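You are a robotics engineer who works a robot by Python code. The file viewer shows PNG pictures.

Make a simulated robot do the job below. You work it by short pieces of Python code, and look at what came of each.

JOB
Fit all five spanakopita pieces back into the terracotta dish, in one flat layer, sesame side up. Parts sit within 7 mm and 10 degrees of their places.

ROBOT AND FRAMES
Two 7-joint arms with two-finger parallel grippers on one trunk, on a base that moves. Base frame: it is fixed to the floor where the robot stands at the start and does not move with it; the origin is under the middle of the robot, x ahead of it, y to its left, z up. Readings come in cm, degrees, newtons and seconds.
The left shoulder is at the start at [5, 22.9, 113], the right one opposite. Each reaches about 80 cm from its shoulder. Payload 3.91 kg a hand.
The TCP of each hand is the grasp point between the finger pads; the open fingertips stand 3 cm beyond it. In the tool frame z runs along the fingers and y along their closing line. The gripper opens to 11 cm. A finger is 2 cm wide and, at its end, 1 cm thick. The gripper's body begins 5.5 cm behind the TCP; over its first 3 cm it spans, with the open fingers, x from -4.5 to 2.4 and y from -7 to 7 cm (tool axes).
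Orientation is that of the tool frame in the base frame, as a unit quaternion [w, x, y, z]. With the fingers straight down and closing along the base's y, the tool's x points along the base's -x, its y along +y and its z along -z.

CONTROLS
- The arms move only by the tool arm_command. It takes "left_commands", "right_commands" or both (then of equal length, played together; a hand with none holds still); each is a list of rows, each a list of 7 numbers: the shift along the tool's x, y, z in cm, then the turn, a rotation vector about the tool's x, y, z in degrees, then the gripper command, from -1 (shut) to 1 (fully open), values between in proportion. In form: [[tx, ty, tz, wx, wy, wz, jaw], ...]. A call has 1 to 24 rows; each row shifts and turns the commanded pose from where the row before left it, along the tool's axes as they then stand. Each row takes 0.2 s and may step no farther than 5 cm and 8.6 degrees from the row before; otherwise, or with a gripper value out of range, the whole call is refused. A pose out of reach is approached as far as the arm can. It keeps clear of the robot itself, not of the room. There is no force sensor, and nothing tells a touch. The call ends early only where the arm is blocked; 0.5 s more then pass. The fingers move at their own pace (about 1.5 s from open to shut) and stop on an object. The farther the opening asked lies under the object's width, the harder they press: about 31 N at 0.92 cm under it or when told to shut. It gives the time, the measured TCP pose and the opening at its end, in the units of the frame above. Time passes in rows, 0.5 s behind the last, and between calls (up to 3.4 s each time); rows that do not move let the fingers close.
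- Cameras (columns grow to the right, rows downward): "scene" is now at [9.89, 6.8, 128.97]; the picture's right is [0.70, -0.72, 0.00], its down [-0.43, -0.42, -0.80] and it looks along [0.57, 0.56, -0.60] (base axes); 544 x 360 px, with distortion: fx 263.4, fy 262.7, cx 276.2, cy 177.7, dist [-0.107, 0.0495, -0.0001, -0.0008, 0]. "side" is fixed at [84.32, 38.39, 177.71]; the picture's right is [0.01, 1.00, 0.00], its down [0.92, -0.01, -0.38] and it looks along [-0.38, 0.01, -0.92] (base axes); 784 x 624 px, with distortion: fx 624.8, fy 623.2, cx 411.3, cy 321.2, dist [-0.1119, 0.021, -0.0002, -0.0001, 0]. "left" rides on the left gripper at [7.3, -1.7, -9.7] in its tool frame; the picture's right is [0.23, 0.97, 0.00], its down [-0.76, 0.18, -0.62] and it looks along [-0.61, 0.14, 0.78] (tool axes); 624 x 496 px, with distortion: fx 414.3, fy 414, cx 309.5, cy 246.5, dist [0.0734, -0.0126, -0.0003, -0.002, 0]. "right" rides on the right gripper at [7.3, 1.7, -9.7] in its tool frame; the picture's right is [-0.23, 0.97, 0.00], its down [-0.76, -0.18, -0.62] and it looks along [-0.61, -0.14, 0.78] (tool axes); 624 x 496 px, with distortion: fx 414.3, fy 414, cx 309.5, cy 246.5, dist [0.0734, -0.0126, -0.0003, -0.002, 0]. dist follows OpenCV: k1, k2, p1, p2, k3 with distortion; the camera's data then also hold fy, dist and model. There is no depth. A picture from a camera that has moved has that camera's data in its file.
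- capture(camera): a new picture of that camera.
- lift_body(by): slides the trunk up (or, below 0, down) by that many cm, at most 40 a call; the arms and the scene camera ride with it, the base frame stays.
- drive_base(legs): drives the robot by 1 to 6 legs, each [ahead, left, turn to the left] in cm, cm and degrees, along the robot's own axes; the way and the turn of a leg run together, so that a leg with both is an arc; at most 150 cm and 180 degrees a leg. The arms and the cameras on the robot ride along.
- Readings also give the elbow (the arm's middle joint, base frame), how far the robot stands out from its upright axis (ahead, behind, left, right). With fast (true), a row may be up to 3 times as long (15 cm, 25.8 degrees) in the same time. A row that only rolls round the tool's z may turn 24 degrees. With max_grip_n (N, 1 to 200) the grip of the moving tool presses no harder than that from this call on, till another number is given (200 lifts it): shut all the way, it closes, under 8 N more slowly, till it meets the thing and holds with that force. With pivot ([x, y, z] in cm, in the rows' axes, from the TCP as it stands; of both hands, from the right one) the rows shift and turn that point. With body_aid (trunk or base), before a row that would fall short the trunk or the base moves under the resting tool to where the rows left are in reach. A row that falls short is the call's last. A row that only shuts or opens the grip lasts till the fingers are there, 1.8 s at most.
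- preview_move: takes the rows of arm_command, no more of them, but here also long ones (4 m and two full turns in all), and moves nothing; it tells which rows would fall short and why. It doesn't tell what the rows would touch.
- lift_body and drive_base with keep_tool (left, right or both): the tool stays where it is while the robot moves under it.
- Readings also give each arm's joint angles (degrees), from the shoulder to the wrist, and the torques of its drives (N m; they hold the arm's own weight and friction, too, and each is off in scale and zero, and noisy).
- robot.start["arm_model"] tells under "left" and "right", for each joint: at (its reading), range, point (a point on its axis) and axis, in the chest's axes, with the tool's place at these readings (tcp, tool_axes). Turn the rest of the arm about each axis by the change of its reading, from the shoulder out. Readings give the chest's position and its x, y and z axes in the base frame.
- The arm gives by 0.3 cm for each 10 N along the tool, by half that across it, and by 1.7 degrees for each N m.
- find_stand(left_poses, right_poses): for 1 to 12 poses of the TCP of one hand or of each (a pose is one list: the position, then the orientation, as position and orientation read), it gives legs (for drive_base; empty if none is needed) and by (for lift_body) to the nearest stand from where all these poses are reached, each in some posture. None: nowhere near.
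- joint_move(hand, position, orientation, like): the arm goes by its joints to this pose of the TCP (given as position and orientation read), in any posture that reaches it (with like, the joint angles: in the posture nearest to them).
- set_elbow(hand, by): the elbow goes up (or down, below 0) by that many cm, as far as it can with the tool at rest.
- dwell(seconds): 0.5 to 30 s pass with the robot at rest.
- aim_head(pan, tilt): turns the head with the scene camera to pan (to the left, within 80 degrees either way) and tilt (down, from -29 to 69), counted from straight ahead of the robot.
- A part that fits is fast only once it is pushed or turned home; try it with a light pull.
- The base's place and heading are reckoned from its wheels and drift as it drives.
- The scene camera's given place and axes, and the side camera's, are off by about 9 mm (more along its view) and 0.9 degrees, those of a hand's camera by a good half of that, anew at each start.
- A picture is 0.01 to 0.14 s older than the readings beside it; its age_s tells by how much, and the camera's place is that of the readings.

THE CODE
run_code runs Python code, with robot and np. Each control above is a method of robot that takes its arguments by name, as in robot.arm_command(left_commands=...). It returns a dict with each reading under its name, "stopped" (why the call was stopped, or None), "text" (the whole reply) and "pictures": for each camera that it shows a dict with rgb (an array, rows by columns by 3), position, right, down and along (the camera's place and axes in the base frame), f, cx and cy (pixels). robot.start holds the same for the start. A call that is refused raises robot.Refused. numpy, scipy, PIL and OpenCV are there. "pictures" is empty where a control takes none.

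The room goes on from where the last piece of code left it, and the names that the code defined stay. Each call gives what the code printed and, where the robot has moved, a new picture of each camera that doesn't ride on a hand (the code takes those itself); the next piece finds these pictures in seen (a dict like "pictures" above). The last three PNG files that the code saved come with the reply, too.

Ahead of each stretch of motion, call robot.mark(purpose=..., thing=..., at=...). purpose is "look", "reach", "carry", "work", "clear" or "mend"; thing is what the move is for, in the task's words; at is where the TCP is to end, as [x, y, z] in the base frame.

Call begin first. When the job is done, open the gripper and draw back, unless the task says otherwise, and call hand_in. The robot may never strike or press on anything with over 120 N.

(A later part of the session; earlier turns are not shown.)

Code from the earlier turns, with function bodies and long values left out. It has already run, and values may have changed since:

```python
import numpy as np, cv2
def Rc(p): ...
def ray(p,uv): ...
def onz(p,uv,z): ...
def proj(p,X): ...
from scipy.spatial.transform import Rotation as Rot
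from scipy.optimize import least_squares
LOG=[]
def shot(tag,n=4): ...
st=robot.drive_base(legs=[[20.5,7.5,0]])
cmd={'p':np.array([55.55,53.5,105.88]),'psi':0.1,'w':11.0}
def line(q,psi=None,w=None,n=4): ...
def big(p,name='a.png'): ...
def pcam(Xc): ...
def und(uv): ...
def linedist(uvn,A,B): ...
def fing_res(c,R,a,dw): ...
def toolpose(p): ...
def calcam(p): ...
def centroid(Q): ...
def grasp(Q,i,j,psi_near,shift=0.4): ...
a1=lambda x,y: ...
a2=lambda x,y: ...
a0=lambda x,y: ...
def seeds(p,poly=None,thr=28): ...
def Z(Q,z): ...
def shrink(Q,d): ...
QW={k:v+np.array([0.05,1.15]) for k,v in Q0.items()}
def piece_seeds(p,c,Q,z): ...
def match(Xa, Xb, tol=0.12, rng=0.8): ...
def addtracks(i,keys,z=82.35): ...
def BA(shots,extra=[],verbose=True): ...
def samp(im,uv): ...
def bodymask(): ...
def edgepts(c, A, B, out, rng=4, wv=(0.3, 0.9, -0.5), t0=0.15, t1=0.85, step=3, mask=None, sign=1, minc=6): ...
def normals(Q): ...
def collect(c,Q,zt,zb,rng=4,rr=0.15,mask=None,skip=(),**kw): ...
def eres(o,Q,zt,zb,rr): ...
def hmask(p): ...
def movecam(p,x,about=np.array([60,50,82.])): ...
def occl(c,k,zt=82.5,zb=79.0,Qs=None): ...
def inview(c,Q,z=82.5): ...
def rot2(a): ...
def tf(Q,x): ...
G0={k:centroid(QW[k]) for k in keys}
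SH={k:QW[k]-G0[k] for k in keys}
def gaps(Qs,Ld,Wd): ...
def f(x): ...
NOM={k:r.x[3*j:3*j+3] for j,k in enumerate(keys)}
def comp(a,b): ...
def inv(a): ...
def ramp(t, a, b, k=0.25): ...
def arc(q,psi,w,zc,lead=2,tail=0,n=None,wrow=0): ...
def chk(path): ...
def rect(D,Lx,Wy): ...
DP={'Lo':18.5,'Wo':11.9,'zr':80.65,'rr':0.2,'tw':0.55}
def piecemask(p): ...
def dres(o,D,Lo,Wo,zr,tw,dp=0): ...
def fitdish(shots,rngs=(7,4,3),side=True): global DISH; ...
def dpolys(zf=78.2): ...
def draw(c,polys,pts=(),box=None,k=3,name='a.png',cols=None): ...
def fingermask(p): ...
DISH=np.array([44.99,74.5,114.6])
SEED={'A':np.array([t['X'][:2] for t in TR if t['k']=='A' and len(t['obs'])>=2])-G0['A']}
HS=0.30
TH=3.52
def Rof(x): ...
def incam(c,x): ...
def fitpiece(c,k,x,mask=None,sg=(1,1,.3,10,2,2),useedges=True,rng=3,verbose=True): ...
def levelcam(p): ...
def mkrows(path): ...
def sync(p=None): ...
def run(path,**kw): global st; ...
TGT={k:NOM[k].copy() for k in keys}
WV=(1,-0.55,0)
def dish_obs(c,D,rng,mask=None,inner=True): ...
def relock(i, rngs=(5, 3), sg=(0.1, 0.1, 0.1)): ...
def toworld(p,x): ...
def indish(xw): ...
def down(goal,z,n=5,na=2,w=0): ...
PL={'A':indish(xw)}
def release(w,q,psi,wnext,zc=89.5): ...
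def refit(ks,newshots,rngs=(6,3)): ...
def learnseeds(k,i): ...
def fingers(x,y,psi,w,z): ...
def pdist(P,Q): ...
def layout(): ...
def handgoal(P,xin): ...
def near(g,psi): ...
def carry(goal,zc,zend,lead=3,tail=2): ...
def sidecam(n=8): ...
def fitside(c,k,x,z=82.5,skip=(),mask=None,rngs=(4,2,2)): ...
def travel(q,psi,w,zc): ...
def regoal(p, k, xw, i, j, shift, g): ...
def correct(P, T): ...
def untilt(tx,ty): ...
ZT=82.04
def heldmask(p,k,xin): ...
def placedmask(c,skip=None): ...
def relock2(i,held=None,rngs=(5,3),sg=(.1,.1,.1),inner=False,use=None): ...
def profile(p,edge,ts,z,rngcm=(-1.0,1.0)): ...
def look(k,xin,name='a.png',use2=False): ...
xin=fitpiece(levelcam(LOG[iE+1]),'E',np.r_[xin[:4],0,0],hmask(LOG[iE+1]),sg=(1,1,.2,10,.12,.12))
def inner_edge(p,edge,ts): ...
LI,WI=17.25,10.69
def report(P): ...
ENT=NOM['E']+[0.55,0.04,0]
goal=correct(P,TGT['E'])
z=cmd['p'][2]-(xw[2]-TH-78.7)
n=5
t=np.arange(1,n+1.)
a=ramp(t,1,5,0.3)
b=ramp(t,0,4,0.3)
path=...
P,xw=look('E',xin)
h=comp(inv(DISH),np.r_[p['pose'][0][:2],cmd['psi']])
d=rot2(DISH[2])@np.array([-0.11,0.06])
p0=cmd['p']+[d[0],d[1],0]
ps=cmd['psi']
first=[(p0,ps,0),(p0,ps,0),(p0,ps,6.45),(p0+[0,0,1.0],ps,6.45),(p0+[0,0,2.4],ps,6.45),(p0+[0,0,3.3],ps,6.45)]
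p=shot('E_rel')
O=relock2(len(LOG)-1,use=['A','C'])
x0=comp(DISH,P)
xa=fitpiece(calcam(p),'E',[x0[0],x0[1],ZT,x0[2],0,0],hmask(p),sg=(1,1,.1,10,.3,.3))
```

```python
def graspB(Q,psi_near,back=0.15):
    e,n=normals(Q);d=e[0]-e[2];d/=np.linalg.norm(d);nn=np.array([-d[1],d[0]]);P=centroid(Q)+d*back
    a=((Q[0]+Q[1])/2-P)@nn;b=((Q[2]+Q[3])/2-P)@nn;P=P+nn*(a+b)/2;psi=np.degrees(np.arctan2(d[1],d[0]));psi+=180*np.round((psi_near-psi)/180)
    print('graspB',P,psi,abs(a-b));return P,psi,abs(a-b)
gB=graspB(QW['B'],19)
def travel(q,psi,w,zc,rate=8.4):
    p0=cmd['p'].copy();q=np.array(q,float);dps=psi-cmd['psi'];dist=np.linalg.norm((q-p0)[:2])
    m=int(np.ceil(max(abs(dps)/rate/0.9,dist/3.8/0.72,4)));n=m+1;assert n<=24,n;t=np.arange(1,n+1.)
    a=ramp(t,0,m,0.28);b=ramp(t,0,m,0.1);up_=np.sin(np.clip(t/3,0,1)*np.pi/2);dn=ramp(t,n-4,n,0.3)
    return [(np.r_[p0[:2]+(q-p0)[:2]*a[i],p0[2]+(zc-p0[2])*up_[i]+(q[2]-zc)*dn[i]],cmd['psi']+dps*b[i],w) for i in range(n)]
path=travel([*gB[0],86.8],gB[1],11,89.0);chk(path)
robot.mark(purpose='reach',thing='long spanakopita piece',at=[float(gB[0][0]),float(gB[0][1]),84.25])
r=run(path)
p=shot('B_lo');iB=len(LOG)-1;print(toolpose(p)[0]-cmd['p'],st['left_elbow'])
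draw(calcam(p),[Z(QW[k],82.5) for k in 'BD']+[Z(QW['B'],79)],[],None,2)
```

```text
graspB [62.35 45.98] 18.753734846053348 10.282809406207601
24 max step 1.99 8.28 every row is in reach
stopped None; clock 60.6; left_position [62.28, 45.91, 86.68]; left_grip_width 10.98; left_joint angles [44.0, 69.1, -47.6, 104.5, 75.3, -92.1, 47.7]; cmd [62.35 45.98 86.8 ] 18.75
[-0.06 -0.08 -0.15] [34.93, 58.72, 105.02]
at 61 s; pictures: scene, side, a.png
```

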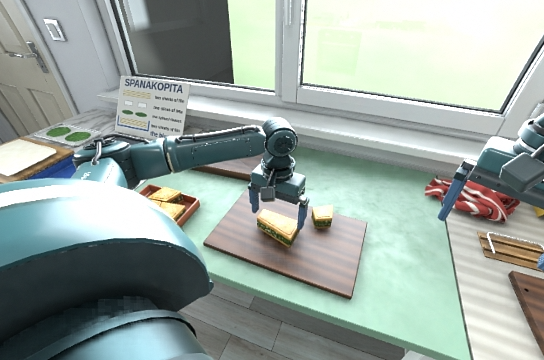

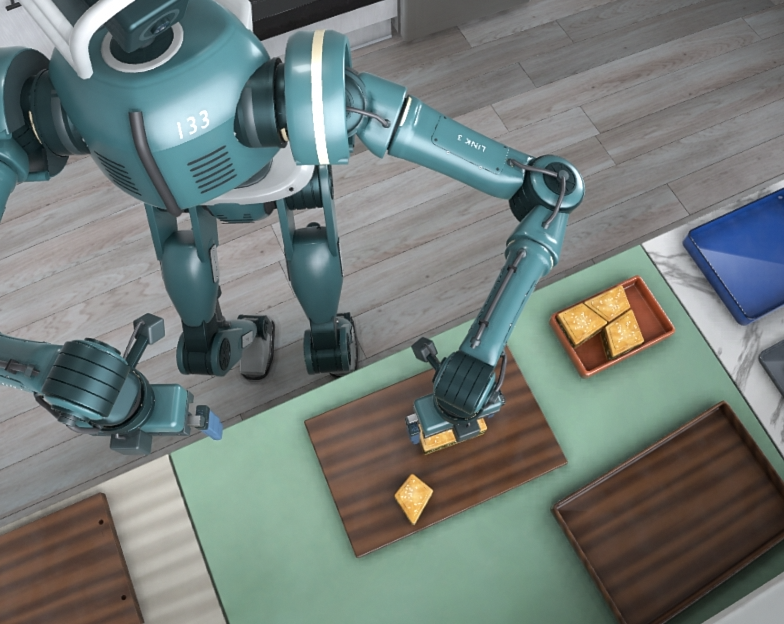

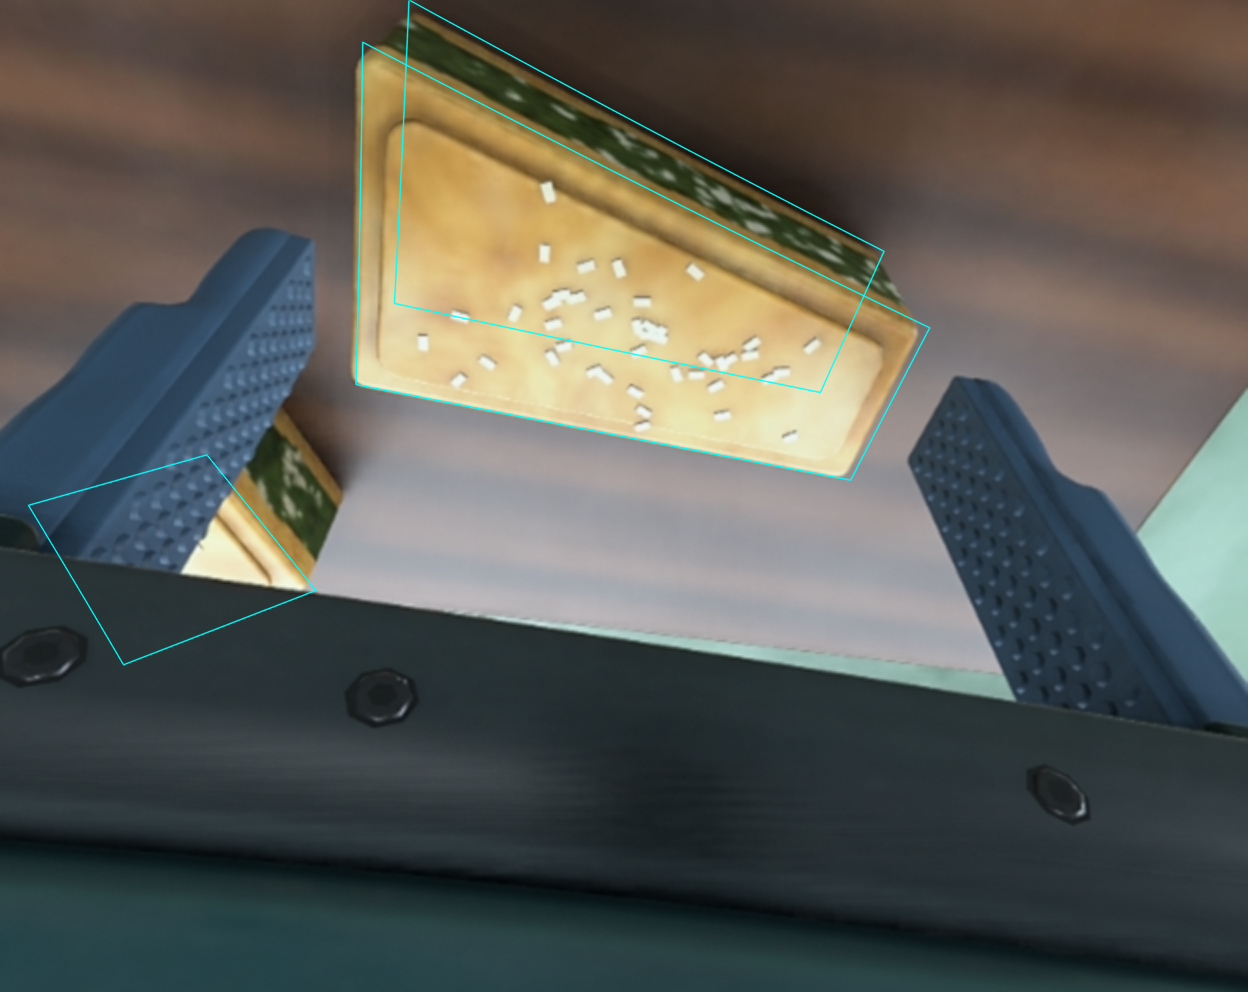

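```python
QW['C']=SH['C']+G0['C']  # where it lay in the early pictures
O=refit('B',[iB]);learnseeds('B',iB);layout()
p=LOG[iB];Pb,psi,wd=graspB(QW['B'],19);t,Rt=p['pose']
ps=np.degrees(np.arctan2(-Rt[1,0],-Rt[0,0]));d=np.r_[Pb,82.5+3-1.25]-t;print('delta',d,psi-ps,'tilt',np.degrees(Rt[:2,2]))
draw(calcam(p),[Z(QW['B'],82.5),Z(QW['B'],79)]+fingers(*t[:2],ps,11,82.5),[o['uv'] for o in O if o['s']==iB],(130,0,530,270),3)
print([round(float(pdist(f[:,:2],QW['B'])),2) for f in fingers(*t[:2],ps,11,0)])
```

```text
pose corr [[-0.08  0.08 -0.01]]
B [ 6.   10.27  3.65 10.58] [ 76.81  90.33  90.12 102.73] [  18.93  108.6  -161.53  -84.26] 49.62566529198284
[('B2', None, 8, 0.007), ('B3', None, 23, -0.001), ('B0', 1, 12, -0.001), ('B1', 1, 28, 0.006), ('B2', 1, 5, -0.021), ('B3', 1, 31, 0.008), ('B0', 2, 24, 0.001), ('B1', 2, 5, 0.003), ('B2', 2, 9, -0.016), ('B3', 2, 38, -0.001), ('B2', 3, 5, -0.007), ('B3', 3, 50, -0.002), ('B0', 10, 14, -0.003), ('B1', 10, 51, -0.017), ('B2', 10, 16, 0.002), ('B3', 10, 37, 0.001), ('B0', 27, 39, 0.0), ('B1', 27, 58, -0.0), ('B2', 27, 19, 0.0), ('B3', 27, 60, -0.003)]
B seeds 35
[16.83 10.29  0.18] 0.02874560419965483
graspB [62.35 45.98] 18.70024012208089 10.290316972805194
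delta [ 0.15  0.01 -2.39] -0.07503965075514785 tilt [ 0.06 -0.07]
[0.39, 0.31]
at 61 s; pictures: a.png
```

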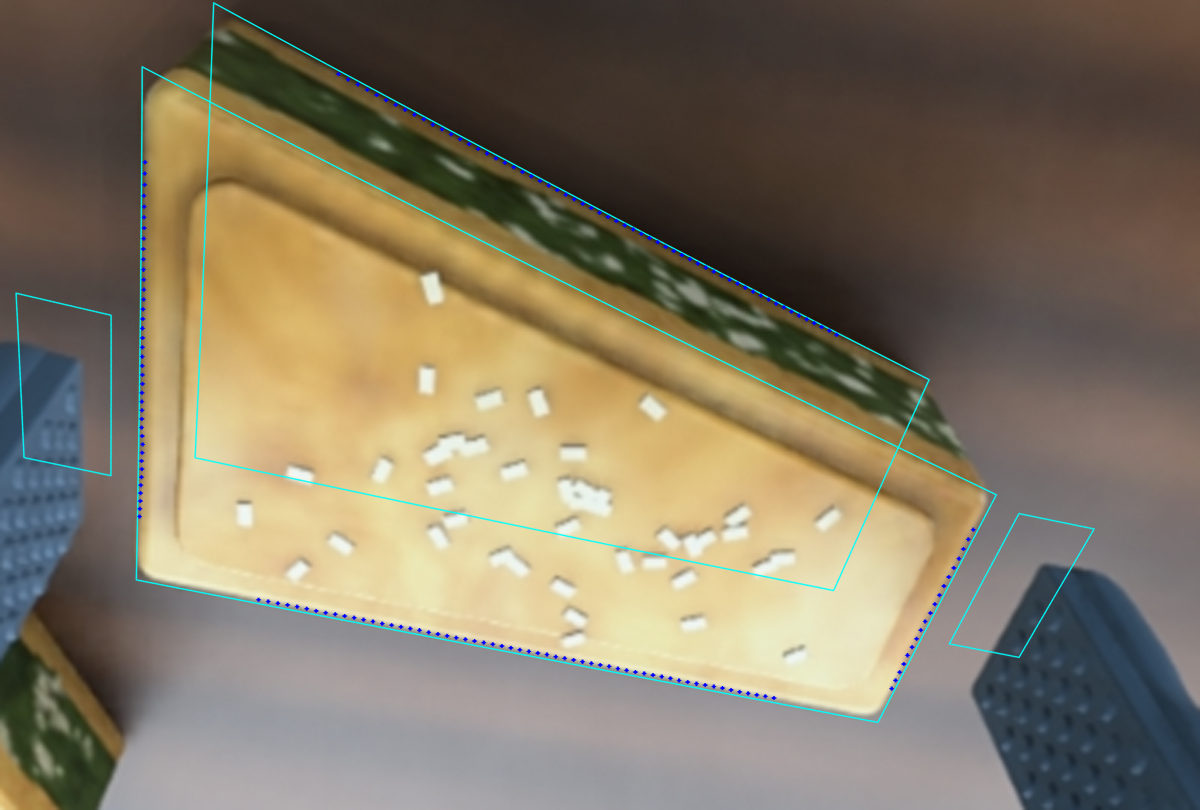

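```python
goal=np.r_[cmd['p'][:2]+d[:2],cmd['psi']-0.07]
path=down(goal,cmd['p'][2]-2.45,n=4,na=2,w=11);path.append((path[-1][0],path[-1][1],0))
r=run(path,max_grip_n=18)
p=shot('B_grip');print(toolpose(p)[0]-cmd['p'])
inh=comp(inv(np.r_[Pb,psi]),np.r_[G0['B'],0]);print(inh)
xin=fitpiece(levelcam(p),'B',[inh[0],inh[1],-1.75,inh[2],0,0],hmask(p),sg=(1,1,.2,10,.15,.15))
if 10.0<st['left_grip_width']<10.45 and xin[2]>-1.98:
    hg=handgoal(NOM['B'],xin)
    robot.mark(purpose='carry',thing='long spanakopita piece',at=[float(hg[0]),float(hg[1]),83.9])
    r=run(line(cmd['p']+[0,0,1.2],n=3))
    p=shot('B_lift');print(toolpose(p)[0]-cmd['p'])
    xin2=fitpiece(levelcam(p),'B',xin,hmask(p),sg=(1,1,.3,10,3,3))
big(p)
```

```text
stopped None; clock 62.4; left_position [62.44, 45.93, 84.37]; left_grip_width 10.26; left_joint angles [41.8, 68.1, -48.6, 102.9, 73.4, -89.0, 47.1]; cmd [62.5  45.99 84.35] 18.68
[-0.04 -0.04 -0.1 ]
[ -0.14  -0.42 -18.7 ]
B [ -0.18  -0.41  -1.74 -18.8    0.11   0.01] seeds 30 rms 0.4 [(0, np.True_, 18, -0.001), (1, np.True_, 60, 0.001), (2, np.True_, 5, -0.002), (3, np.False_, 60, -0.002)]
stopped None; clock 63.4; left_position [62.46, 45.74, 85.49]; left_grip_width 10.27; left_joint angles [42.7, 68.5, -47.9, 104.1, 74.3, -90.6, 47.8]; cmd [62.5  45.99 85.55] 18.68
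[-0.1  -0.2  -0.12]
B [ -0.18  -0.41  -1.74 -18.79   0.15   0.05] seeds 30 rms 0.4 [(0, np.True_, 14, 0.0), (1, np.True_, 60, 0.002), (2, np.True_, 6, -0.004), (3, np.False_, 60, -0.001)]
at 63 s; pictures: scene, side, a.png
```

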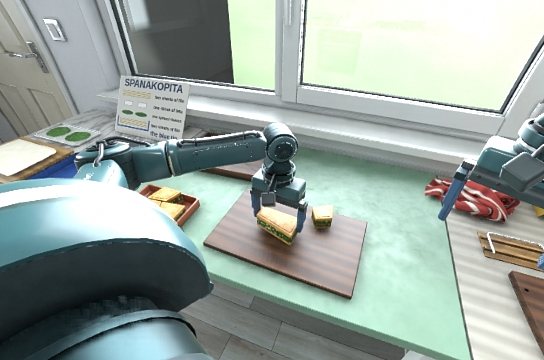

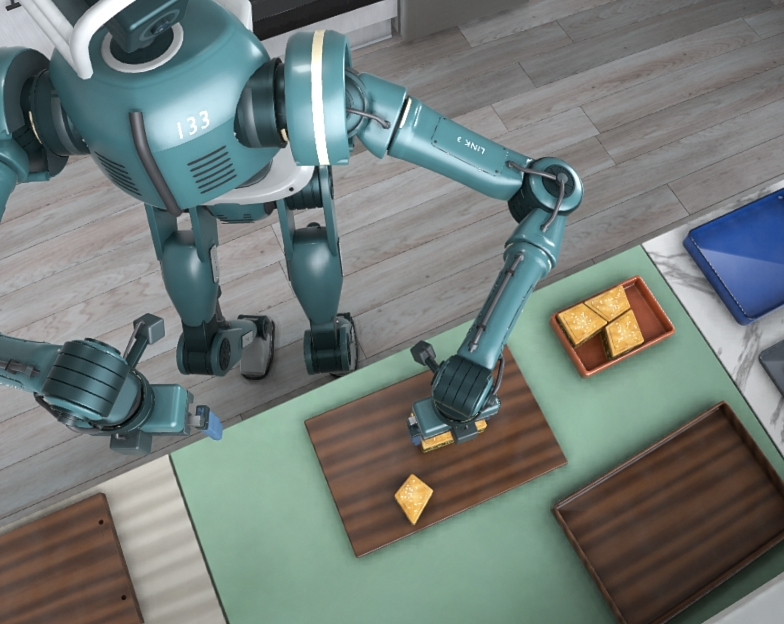

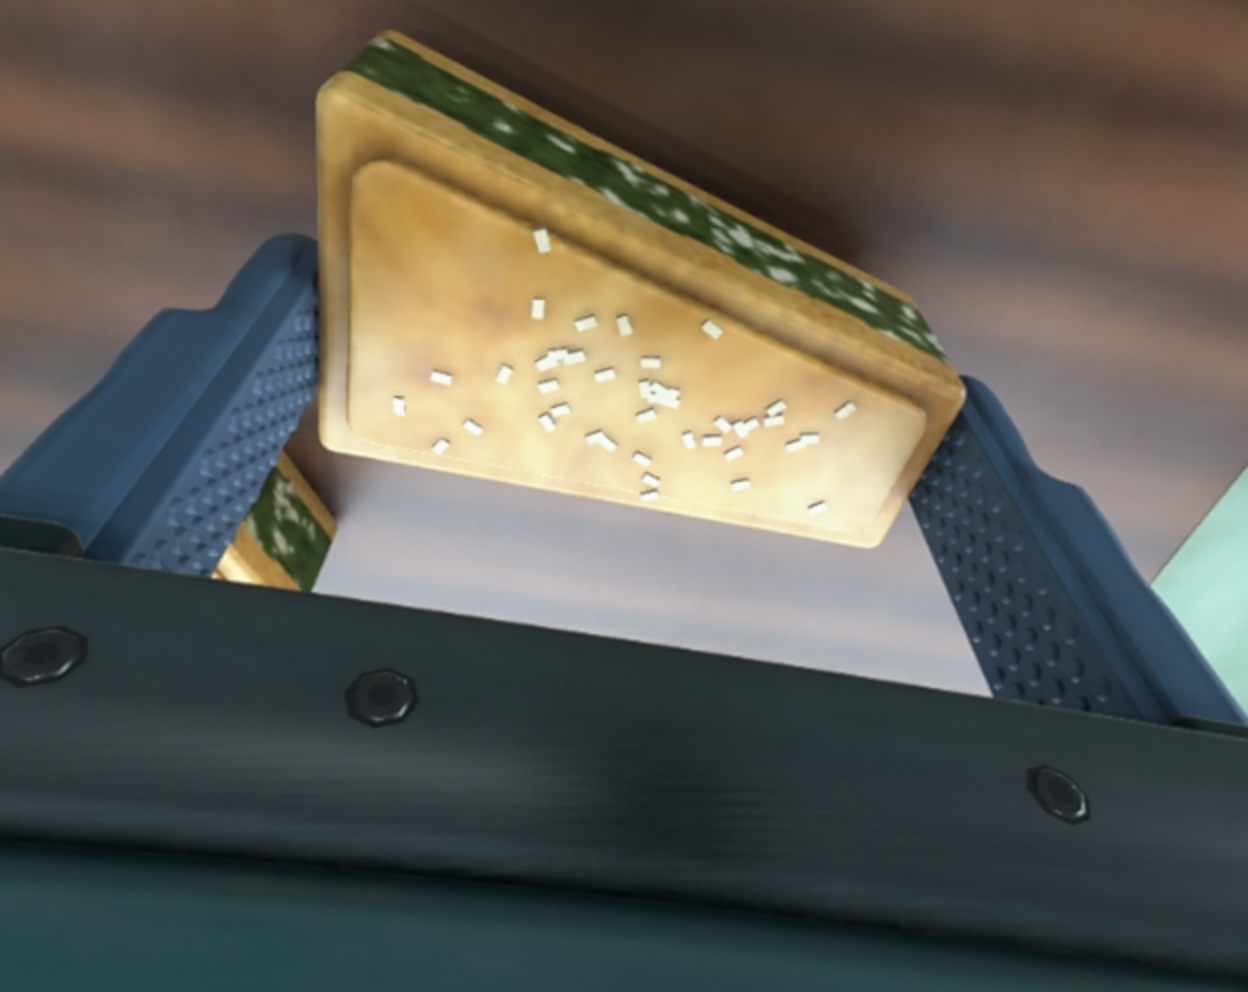

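```python
TGT['B']=NOM['B']+[0.03,0,0];report({**PL,'B':TGT['B']})
goal=near(handgoal(TGT['B'],xin),113);print(goal)
path=carry(goal,90.3,88.3,lead=3);chk(path)
r=run(path)
p=shot('B_c1');P,xw=look('B',xin)
```

```text
A off nominal [-0.09  0.02 -0.22]; C off nominal [-0.05  0.04 -0.09]; E off nominal [ 0.01 -0.02 -0.19]; B off nominal [0.03 0.   0.  ]; {'B1w': [0.18, 0.18], 'B0w': [0.18, 0.22], 'B2w': [0.2, 0.2], 'E0w': [0.18, 0.18], 'C0w': [0.16, 0.18], 'C3w': [0.16, 0.14], 'A3w': [0.22, 0.16], 'B3E1': [0.19, 0.19], 'B3A2': [0.33, 0.3], 'E2A1': [0.22, 0.27], 'A0C2': [0.14, 0.15]}
[ 42.42  80.15 114.75]
20 max step 3.44 6.82 every row is in reach
stopped None; clock 67.9; left_position [42.47, 80.12, 88.05]; left_grip_width 10.27; left_joint angles [35.0, 105.1, -69.0, 67.9, 116.2, -65.6, 73.7]; cmd [42.42 80.15 88.3 ] 114.75
relock [-0.11  0.02 -0.14] [] seeds 17 (array([ 0.03, -0.04]), array([0.46, 0.57]))
B [ -0.19  -0.41  -1.75 -18.75   0.07   0.39] seeds 32 rms 0.31 []
in-hand change [-0.01 -0.   -0.    0.04 -0.05  0.38]
top 86.17 bottom 82.65 tool tilt [ 0.02 -0.14] tcp err [-0.07 -0.02 -0.38]
A off nominal [-0.09  0.02 -0.22]; C off nominal [-0.05  0.04 -0.09]; E off nominal [ 0.01 -0.02 -0.19]; B off nominal [ 0.03  0.08 -0.23]; {'B1w': [0.2, 0.16], 'B0w': [0.28, 0.29], 'B2w': [0.13, 0.11], 'E0w': [0.18, 0.18], 'C0w': [0.16, 0.18], 'C3w': [0.16, 0.14], 'A3w': [0.22, 0.16], 'B3E1': [0.15, 0.17], 'B3A2': [0.31, 0.3], 'E2A1': [0.22, 0.27], 'A0C2': [0.14, 0.15]}
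at 68 s; pictures: scene, side, a.png
```

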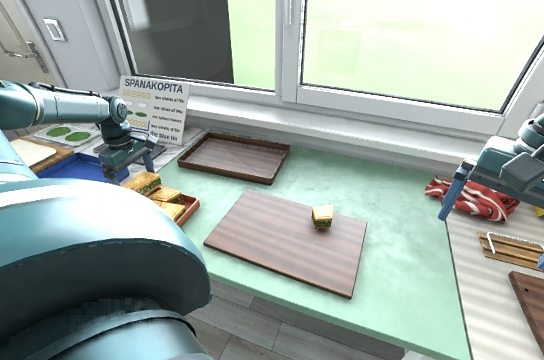

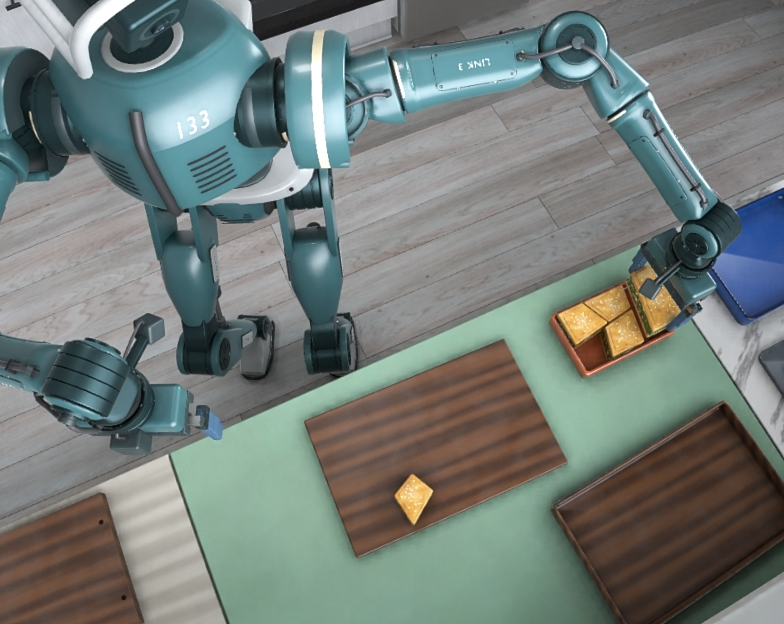

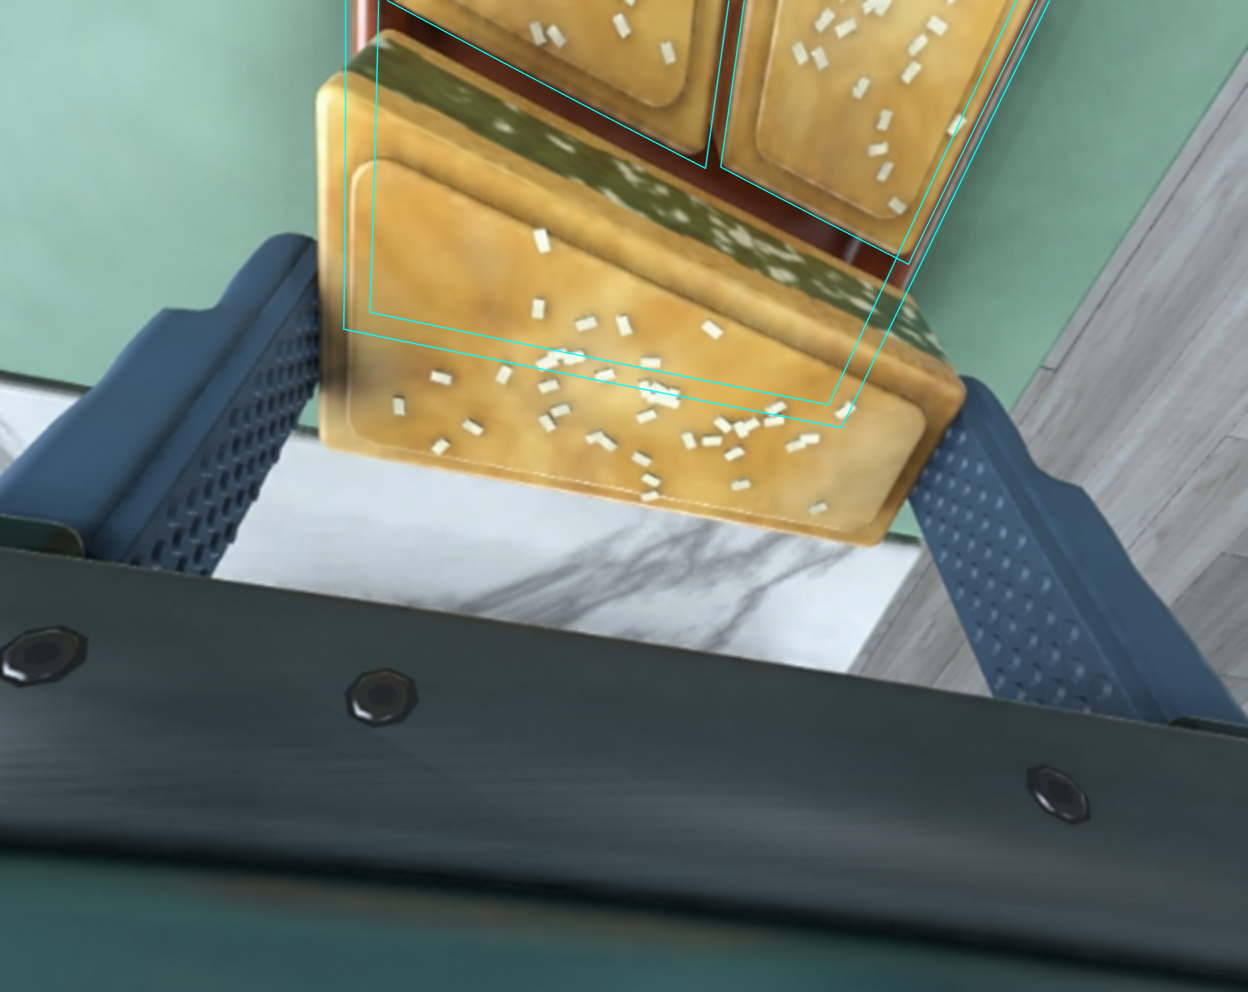

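```python
def relock3(i,held,rngs=(4,3),sg=(.1,.1,.1,.08,.08,.12)):
    p=LOG[i];t0,R0=toolpose(p);x=np.zeros(6)
    if p.get('pose') is not None: x[:3]=p['pose'][0]-t0
    hm=hmask(p)|(heldmask(p,*held) if held else False)
    def setp(x): p['pose']=(t0+x[:3],Rot.from_rotvec(x[3:],degrees=True).as_matrix()@R0);return calcam(p)
    for rng in rngs:
        c=setp(x);pm=occl(c,None,ZT,ZT-.2,{j:shrink(tf(SH[j],comp(DISH,PL[j])),0.12) for j in PL})
        O=dish_obs(c,DISH,rng,hm|pm,inner=False);UV=[];XX=[];E=[]
        for k in PL:
            if held and k==held[0]: continue
            xw=comp(DISH,PL[k]);Q=tf(SH[k],xw)
            if not inview(c,Q,ZT): continue
            sd=piece_seeds(p,c,Q,ZT+HS)
            if len(sd): sd=sd[~hm[sd[:,1].astype(int),sd[:,0].astype(int)]]
            Sw=tf(SEED[k],xw)
            if len(sd):
                Y=onz(c,sd[:,:2],ZT+HS)[:,:2];D=np.linalg.norm(Y[:,None]-Sw[None],axis=2)
                for a in np.nonzero(D.min(1)<0.1)[0]: UV.append(sd[a,:2]);XX.append(np.r_[Sw[D[a].argmin()],ZT+HS])
            for o in collect(c,Q,ZT,ZT-TH,rng=3,mask=hm|occl(c,k,ZT,ZT-.3,{j:tf(SH[j],comp(DISH,PL[j])) for j in PL})):
                if o['top'] and len(o['uv'])>=6: o['Q']=Q;o['k']=k;E.append(o)
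        UV=np.array(UV).reshape(-1,2);XX=np.array(XX).reshape(-1,3)
        for o in O+E: o['dc']=o['d']@Rc(c)
        def parts(x):
            c=setp(x);R=Rc(c)
            return [dres(dict(o,c=c,d=o['dc']@R.T),DISH,DP['Lo'],DP['Wo'],DP['zr'],DP['tw']) for o in O],[eres(dict(o,c=c,d=o['dc']@R.T),o['Q'],ZT,0,.15) for o in E],((proj(c,XX)-UV) if len(XX) else np.zeros((0,2)))
        def f(x):
            a,b,s_=parts(x);return np.concatenate([e/0.025*min(1,np.sqrt(4/len(e))) for e in a]+[e/0.03*min(1,np.sqrt(3/len(e))) for e in b]+[s_.ravel()/0.6*min(1,np.sqrt(8/max(1,len(XX)))),x/sg])
        x=least_squares(f,x,loss='soft_l1').x
    a,b,s_=parts(x)
    print('relock3',x,[(o['i'],len(e),float(e.mean().round(3))) for o,e in zip(O,a)],[(o['k']+str(o['i']),len(e),float(e.mean().round(3))) for o,e in zip(E,b)],'seeds',len(XX),(np.median(s_,0),s_.std(0)) if len(XX) else '')
    return O+E
def look(k,xin,name='a.png',use2=False):
    p=LOG[-1];relock2(len(LOG)-1,(k,xin));O=relock3(len(LOG)-1,(k,xin))
    x2=fitpiece(levelcam(p),k,xin,hmask(p),sg=(1,1,.3,10,2,2),useedges=False,verbose=False);print('in-hand change',x2-xin)
    xw=toworld(p,x2 if use2 else xin);print('top',xw[2].round(2),'bottom',(xw[2]-TH).round(2),'tool tilt',np.degrees(p['pose'][1][:2,2]),'tcp err',p['pose'][0]-cmd['p'])
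    xb=xw.copy();xb[:3]+=Rof(xw)@[0,0,-TH];P=indish(xb);report({**PL,k:P})
    draw(calcam(p),dpolys(78.5)[:2]+[Z(tf(SH[j],comp(DISH,PL[j])),ZT) for j in PL],[o['uv'] for o in O],None,2,name)
    return P,xw
P,xw=look('B',xin)
```

```text
relock [-0.11  0.02 -0.14] [] seeds 17 (array([ 0.03, -0.04]), array([0.46, 0.57]))
relock3 [-0.13  0.02 -0.16  0.01  0.01  0.06] [(1, 39, -0.002)] [('A2', 24, -0.011), ('A3', 34, -0.008), ('E1', 43, -0.014), ('E2', 21, -0.079)] seeds 17 (array([-0.32, -0.23]), array([0.42, 0.53]))
in-hand change [-0.01 -0.   -0.    0.04 -0.05  0.38]
top 86.16 bottom 82.64 tool tilt [ 0.01 -0.12] tcp err [-0.09 -0.02 -0.4 ]
A off nominal [-0.09  0.02 -0.22]; C off nominal [-0.05  0.04 -0.09]; E off nominal [ 0.01 -0.02 -0.19]; B off nominal [ 0.04  0.11 -0.17]; {'B1w': [0.18, 0.16], 'B0w': [0.3, 0.31], 'B2w': [0.1, 0.09], 'E0w': [0.18, 0.18], 'C0w': [0.16, 0.18], 'C3w': [0.16, 0.14], 'A3w': [0.22, 0.16], 'B3E1': [0.16, 0.17], 'B3A2': [0.31, 0.3], 'E2A1': [0.22, 0.27], 'A0C2': [0.14, 0.15]}
at 68 s; pictures: a.png
```

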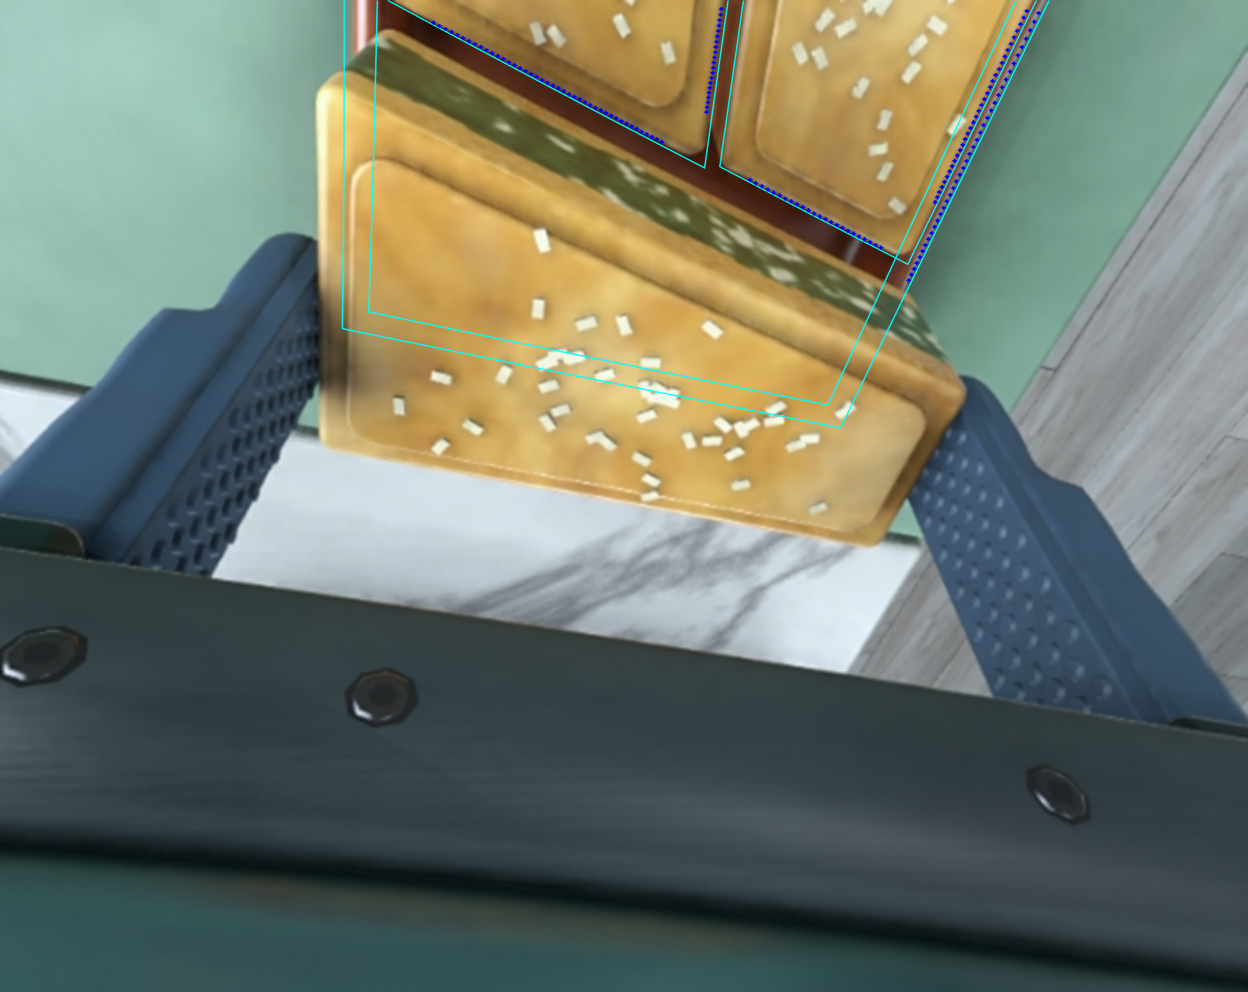

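```python
def short_wall(p,held):
    c=calcam(p);Qo=rect(DISH,DP['Lo'],DP['Wo']);e,n=normals(Qo);hm=hmask(p)|heldmask(p,*held);out={}
    for i in (1,3):
        A=np.r_[Qo[i],DP['zr']-.1];B=np.r_[Qo[(i+1)%4],DP['zr']-.1];ts=np.linspace(.05,.95,400);X=A+(B-A)*ts[:,None]
        cc=(X-c['position'])@Rc(c);ok=(cc[:,2]>1)&(np.abs(cc[:,:2]/cc[:,2:])<1).all(1);uv=proj(c,X);ok&=(uv[:,1]>3)&(uv[:,1]<490)&(uv[:,0]>5)&(uv[:,0]<615)
        ok[ok]=~hm[uv[ok,1].astype(int),uv[ok,0].astype(int)]
        if ok.sum()<3: continue
        uv=edgepts(c,X[ok][0],X[ok][-1],np.r_[n[i],0],5,wv=WV,t0=0,t1=1,step=1.5,mask=hm)
        if len(uv): o=dict(c=c,i=i,top=True,inn=False,uv=uv,d=ray(c,uv));r=dres(o,DISH,DP['Lo'],DP['Wo'],DP['zr'],DP['tw']);out[i]=o;print('wall',i,len(r),np.median(r).round(3),r.std().round(3))
    return out
p=LOG[-1];o=short_wall(p,('B',xin))
draw(calcam(p),dpolys(78.5)[:2],[o[3]['uv']] if 3 in o else [],(155,0,225,50),14)
```

```text
wall 1 60 -0.002 0.003
wall 3 5 -0.09 0.002
at 68 s; pictures: a.png
```

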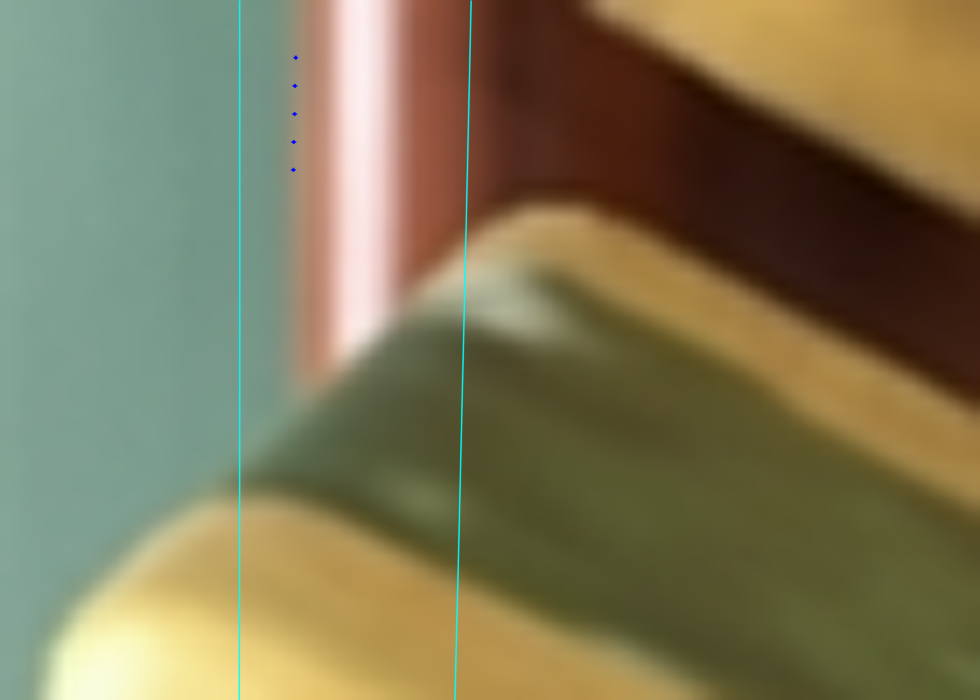

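```python
_dish_obs=dish_obs
def dish_obs(c,D,rng,mask=None,inner=True):
    out=_dish_obs(c,D,rng,mask,inner)
    if not inner and mask is not None:
        Qo=rect(D,DP['Lo'],DP['Wo']);e,n=normals(Qo)
        for i in (1,3):
            if any(o['i']==i for o in out) or (c['position'][:2]-Qo[i])@n[i]>0: continue
            A=np.r_[Qo[i],DP['zr']-.1];B=np.r_[Qo[(i+1)%4],DP['zr']-.1];X=A+(B-A)*np.linspace(.05,.95,400)[:,None]
            cc=(X-c['position'])@Rc(c);ok=(cc[:,2]>1)&(np.abs(cc[:,:2]/cc[:,2:])<1).all(1);uv=proj(c,X);ok&=(uv[:,1]>3)&(uv[:,1]<490)&(uv[:,0]>5)&(uv[:,0]<615)
            ok[ok]=~mask[uv[ok,1].astype(int),uv[ok,0].astype(int)]
            if ok.sum()<3: continue
            uv=edgepts(c,X[ok][0],X[ok][-1],np.r_[n[i],0],5,wv=WV,t0=0,t1=1,step=1.5,mask=mask)
            if len(uv)>=3: out.append(dict(c=c,i=i,top=True,inn=False,uv=uv,d=ray(c,uv)))
    return out
P,xw=look('B',xin)
TGT['B']=NOM['B']+[0.04,0,0]
goal=correct(P,TGT['B']);print(goal-np.r_[cmd['p'][:2],cmd['psi']])
z=cmd['p'][2]-(xw[2]-TH-81.05);t=np.arange(1,5.);a=ramp(t,0,2);b=ramp(t,0.5,4,0.35)
path=[(np.r_[cmd['p'][:2]+(goal[:2]-cmd['p'][:2])*a[i],cmd['p'][2]+(z-cmd['p'][2])*b[i]],cmd['psi']+(goal[2]-cmd['psi'])*a[i],0) for i in range(4)]
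r=run(path)
p=shot('B_c2');P,xw=look('B',xin)
```

```text
relock [-0.07  0.02 -0.03] [(1, False, 5, 0.0, 0.004), (3, False, 6, -0.007, 0.002)] seeds 17 (array([ 0.01, -0.08]), array([0.8 , 0.61]))
relock3 [-0.08  0.02 -0.04  0.02 -0.03  0.04] [(1, 39, -0.0), (3, 5, -0.011)] [('A2', 24, 0.005), ('A3', 34, -0.007), ('E1', 42, 0.001)] seeds 17 (array([-0.05, -0.03]), array([0.79, 0.56]))
in-hand change [-0.01 -0.   -0.    0.04 -0.05  0.38]
top 86.28 bottom 82.76 tool tilt [ 0.05 -0.12] tcp err [-0.04 -0.02 -0.28]
A off nominal [-0.09  0.02 -0.22]; C off nominal [-0.05  0.04 -0.09]; E off nominal [ 0.01 -0.02 -0.19]; B off nominal [ 0.01  0.05 -0.19]; {'B1w': [0.21, 0.18], 'B0w': [0.25, 0.26], 'B2w': [0.16, 0.14], 'E0w': [0.18, 0.18], 'C0w': [0.16, 0.18], 'C3w': [0.16, 0.14], 'A3w': [0.22, 0.16], 'B3E1': [0.14, 0.16], 'B3A2': [0.3, 0.29], 'E2A1': [0.22, 0.27], 'A0C2': [0.14, 0.15]}
[0.04 0.04 0.19]
stopped None; clock 68.9; left_position [42.52, 80.18, 86.32]; left_grip_width 10.27; left_joint angles [34.6, 103.4, -70.4, 66.6, 116.6, -63.8, 73.7]; cmd [42.46 80.19 86.59] 114.94
relock [ 0.   -0.02  0.07] [(3, False, 4, -0.006, 0.002), (1, False, 3, -0.002, 0.0)] seeds 21 (array([-0.1, -0.1]), array([0.81, 0.89]))
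relock3 [-0.   -0.02  0.07  0.01 -0.01  0.04] [(1, 40, 0.001), (3, 4, -0.007)] [('A3', 37, -0.008)] seeds 21 (array([-0.13, -0.07]), array([0.8 , 0.89]))
in-hand change [-0.01 -0.   -0.    0.06 -0.03  0.37]
top 84.62 bottom 81.1 tool tilt [ 0.05 -0.16] tcp err [ 0.06  0.04 -0.23]
A off nominal [-0.09  0.02 -0.22]; C off nominal [-0.05  0.04 -0.09]; E off nominal [ 0.01 -0.02 -0.19]; B off nominal [ 0.05 -0.11  0.29]; {'B1w': [0.13, 0.19], 'B0w': [0.05, 0.12], 'B2w': [0.3, 0.31], 'E0w': [0.18, 0.18], 'C0w': [0.16, 0.18], 'C3w': [0.16, 0.14], 'A3w': [0.22, 0.16], 'B3E1': [0.26, 0.23], 'B3A2': [0.37, 0.32], 'E2A1': [0.22, 0.27], 'A0C2': [0.14, 0.15]}
at 69 s; pictures: scene, side, a.png
```

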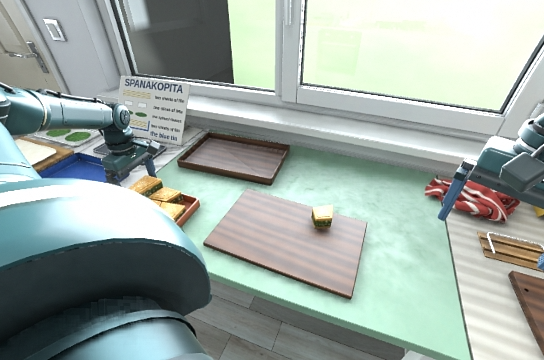

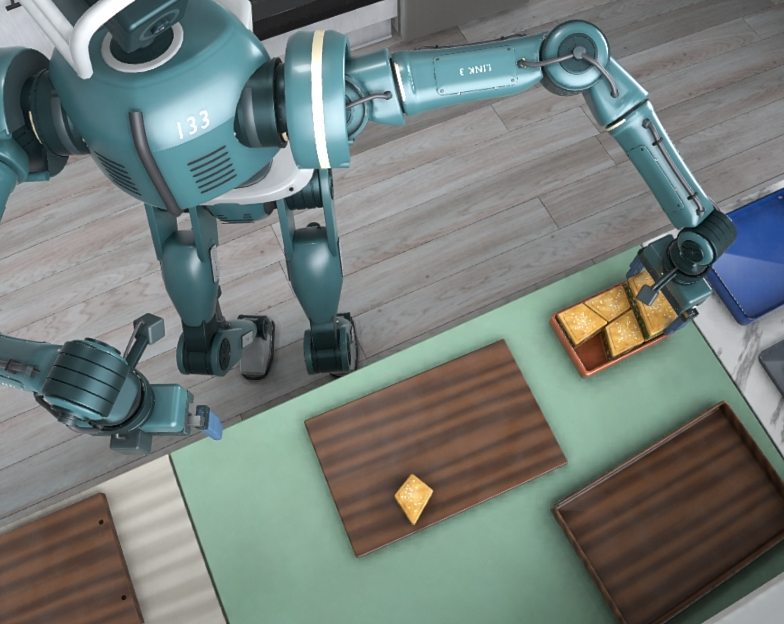

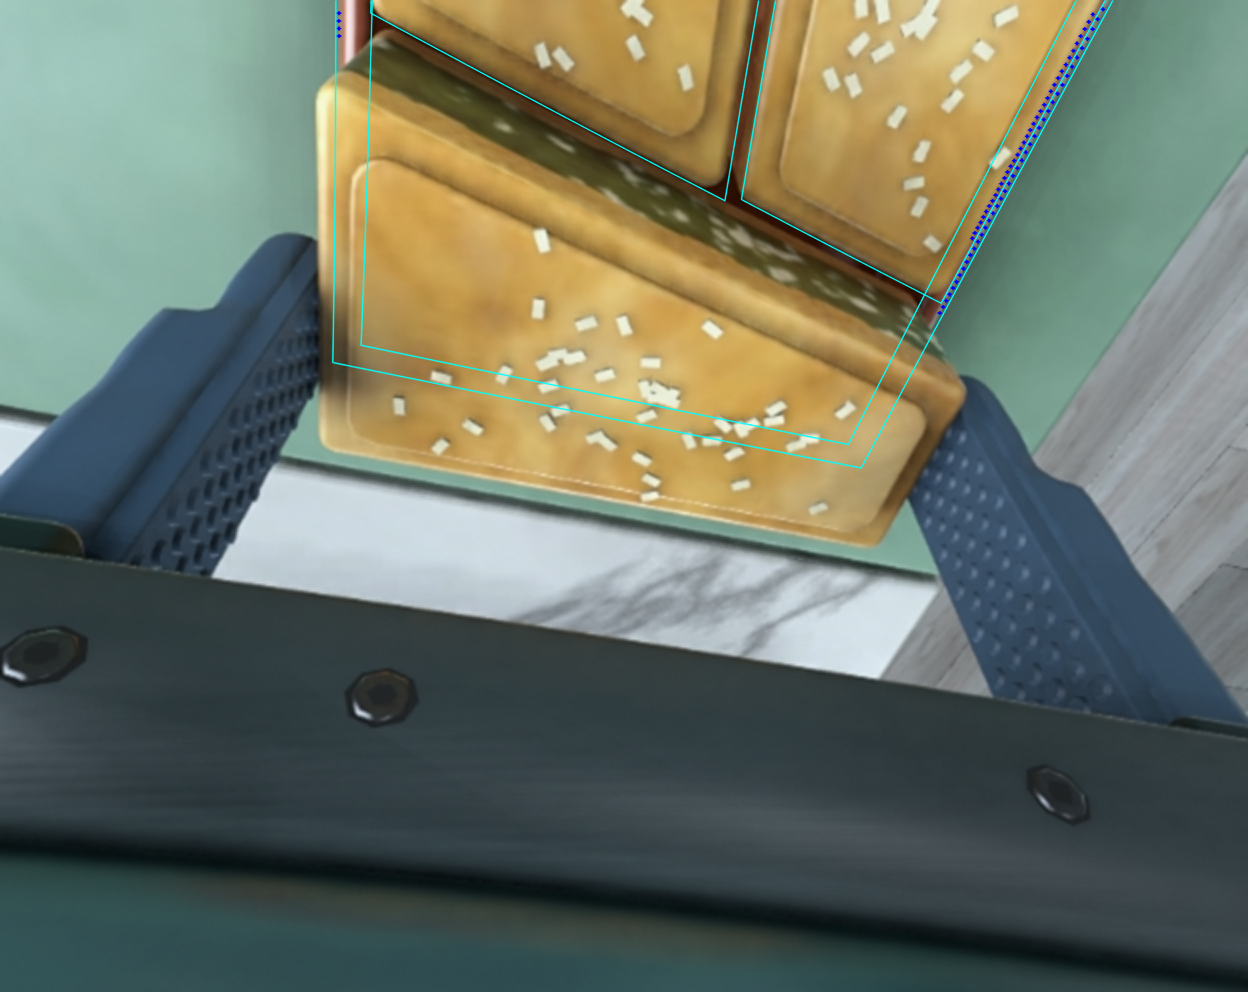

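```python
goal=correct(P,NOM['B']+[0.03,0.02,0.1]);print(goal-np.r_[cmd['p'][:2],cmd['psi']])
r=run(down(goal,cmd['p'][2]-0.33,n=2,na=1))
p=shot('B_c3');P,xw=look('B',xin)
```

```text
[-0.11 -0.07 -0.19]
stopped None; clock 69.6; left_position [42.15, 80.07, 86.07]; left_grip_width 10.27; left_joint angles [34.5, 103.6, -71.2, 67.2, 116.9, -63.1, 73.3]; cmd [42.35 80.12 86.26] 114.74
relock [0.04 0.05 0.03] [(3, False, 7, -0.007, 0.001)] seeds 21 (array([-0.16, -0.06]), array([0.84, 0.82]))
relock3 [ 0.04  0.05  0.03  0.02 -0.02  0.07] [(1, 38, -0.001), (3, 7, -0.008)] [('A3', 37, -0.004)] seeds 21 (array([-0.2 , -0.02]), array([0.82, 0.82]))
in-hand change [-0.01 -0.    0.    0.07 -0.03  0.38]
top 84.32 bottom 80.8 tool tilt [ 0.01 -0.14] tcp err [-0.07 -0.07 -0.2 ]
A off nominal [-0.09  0.02 -0.22]; C off nominal [-0.05  0.04 -0.09]; E off nominal [ 0.01 -0.02 -0.19]; B off nominal [-0.01  0.18 -0.15]; {'B1w': [0.23, 0.2], 'B0w': [0.37, 0.39], 'B2w': [0.03, 0.01], 'E0w': [0.18, 0.18], 'C0w': [0.16, 0.18], 'C3w': [0.16, 0.14], 'A3w': [0.22, 0.16], 'B3E1': [0.1, 0.11], 'B3A2': [0.25, 0.23], 'E2A1': [0.22, 0.27], 'A0C2': [0.14, 0.15]}
at 70 s; pictures: scene, side, a.png
```

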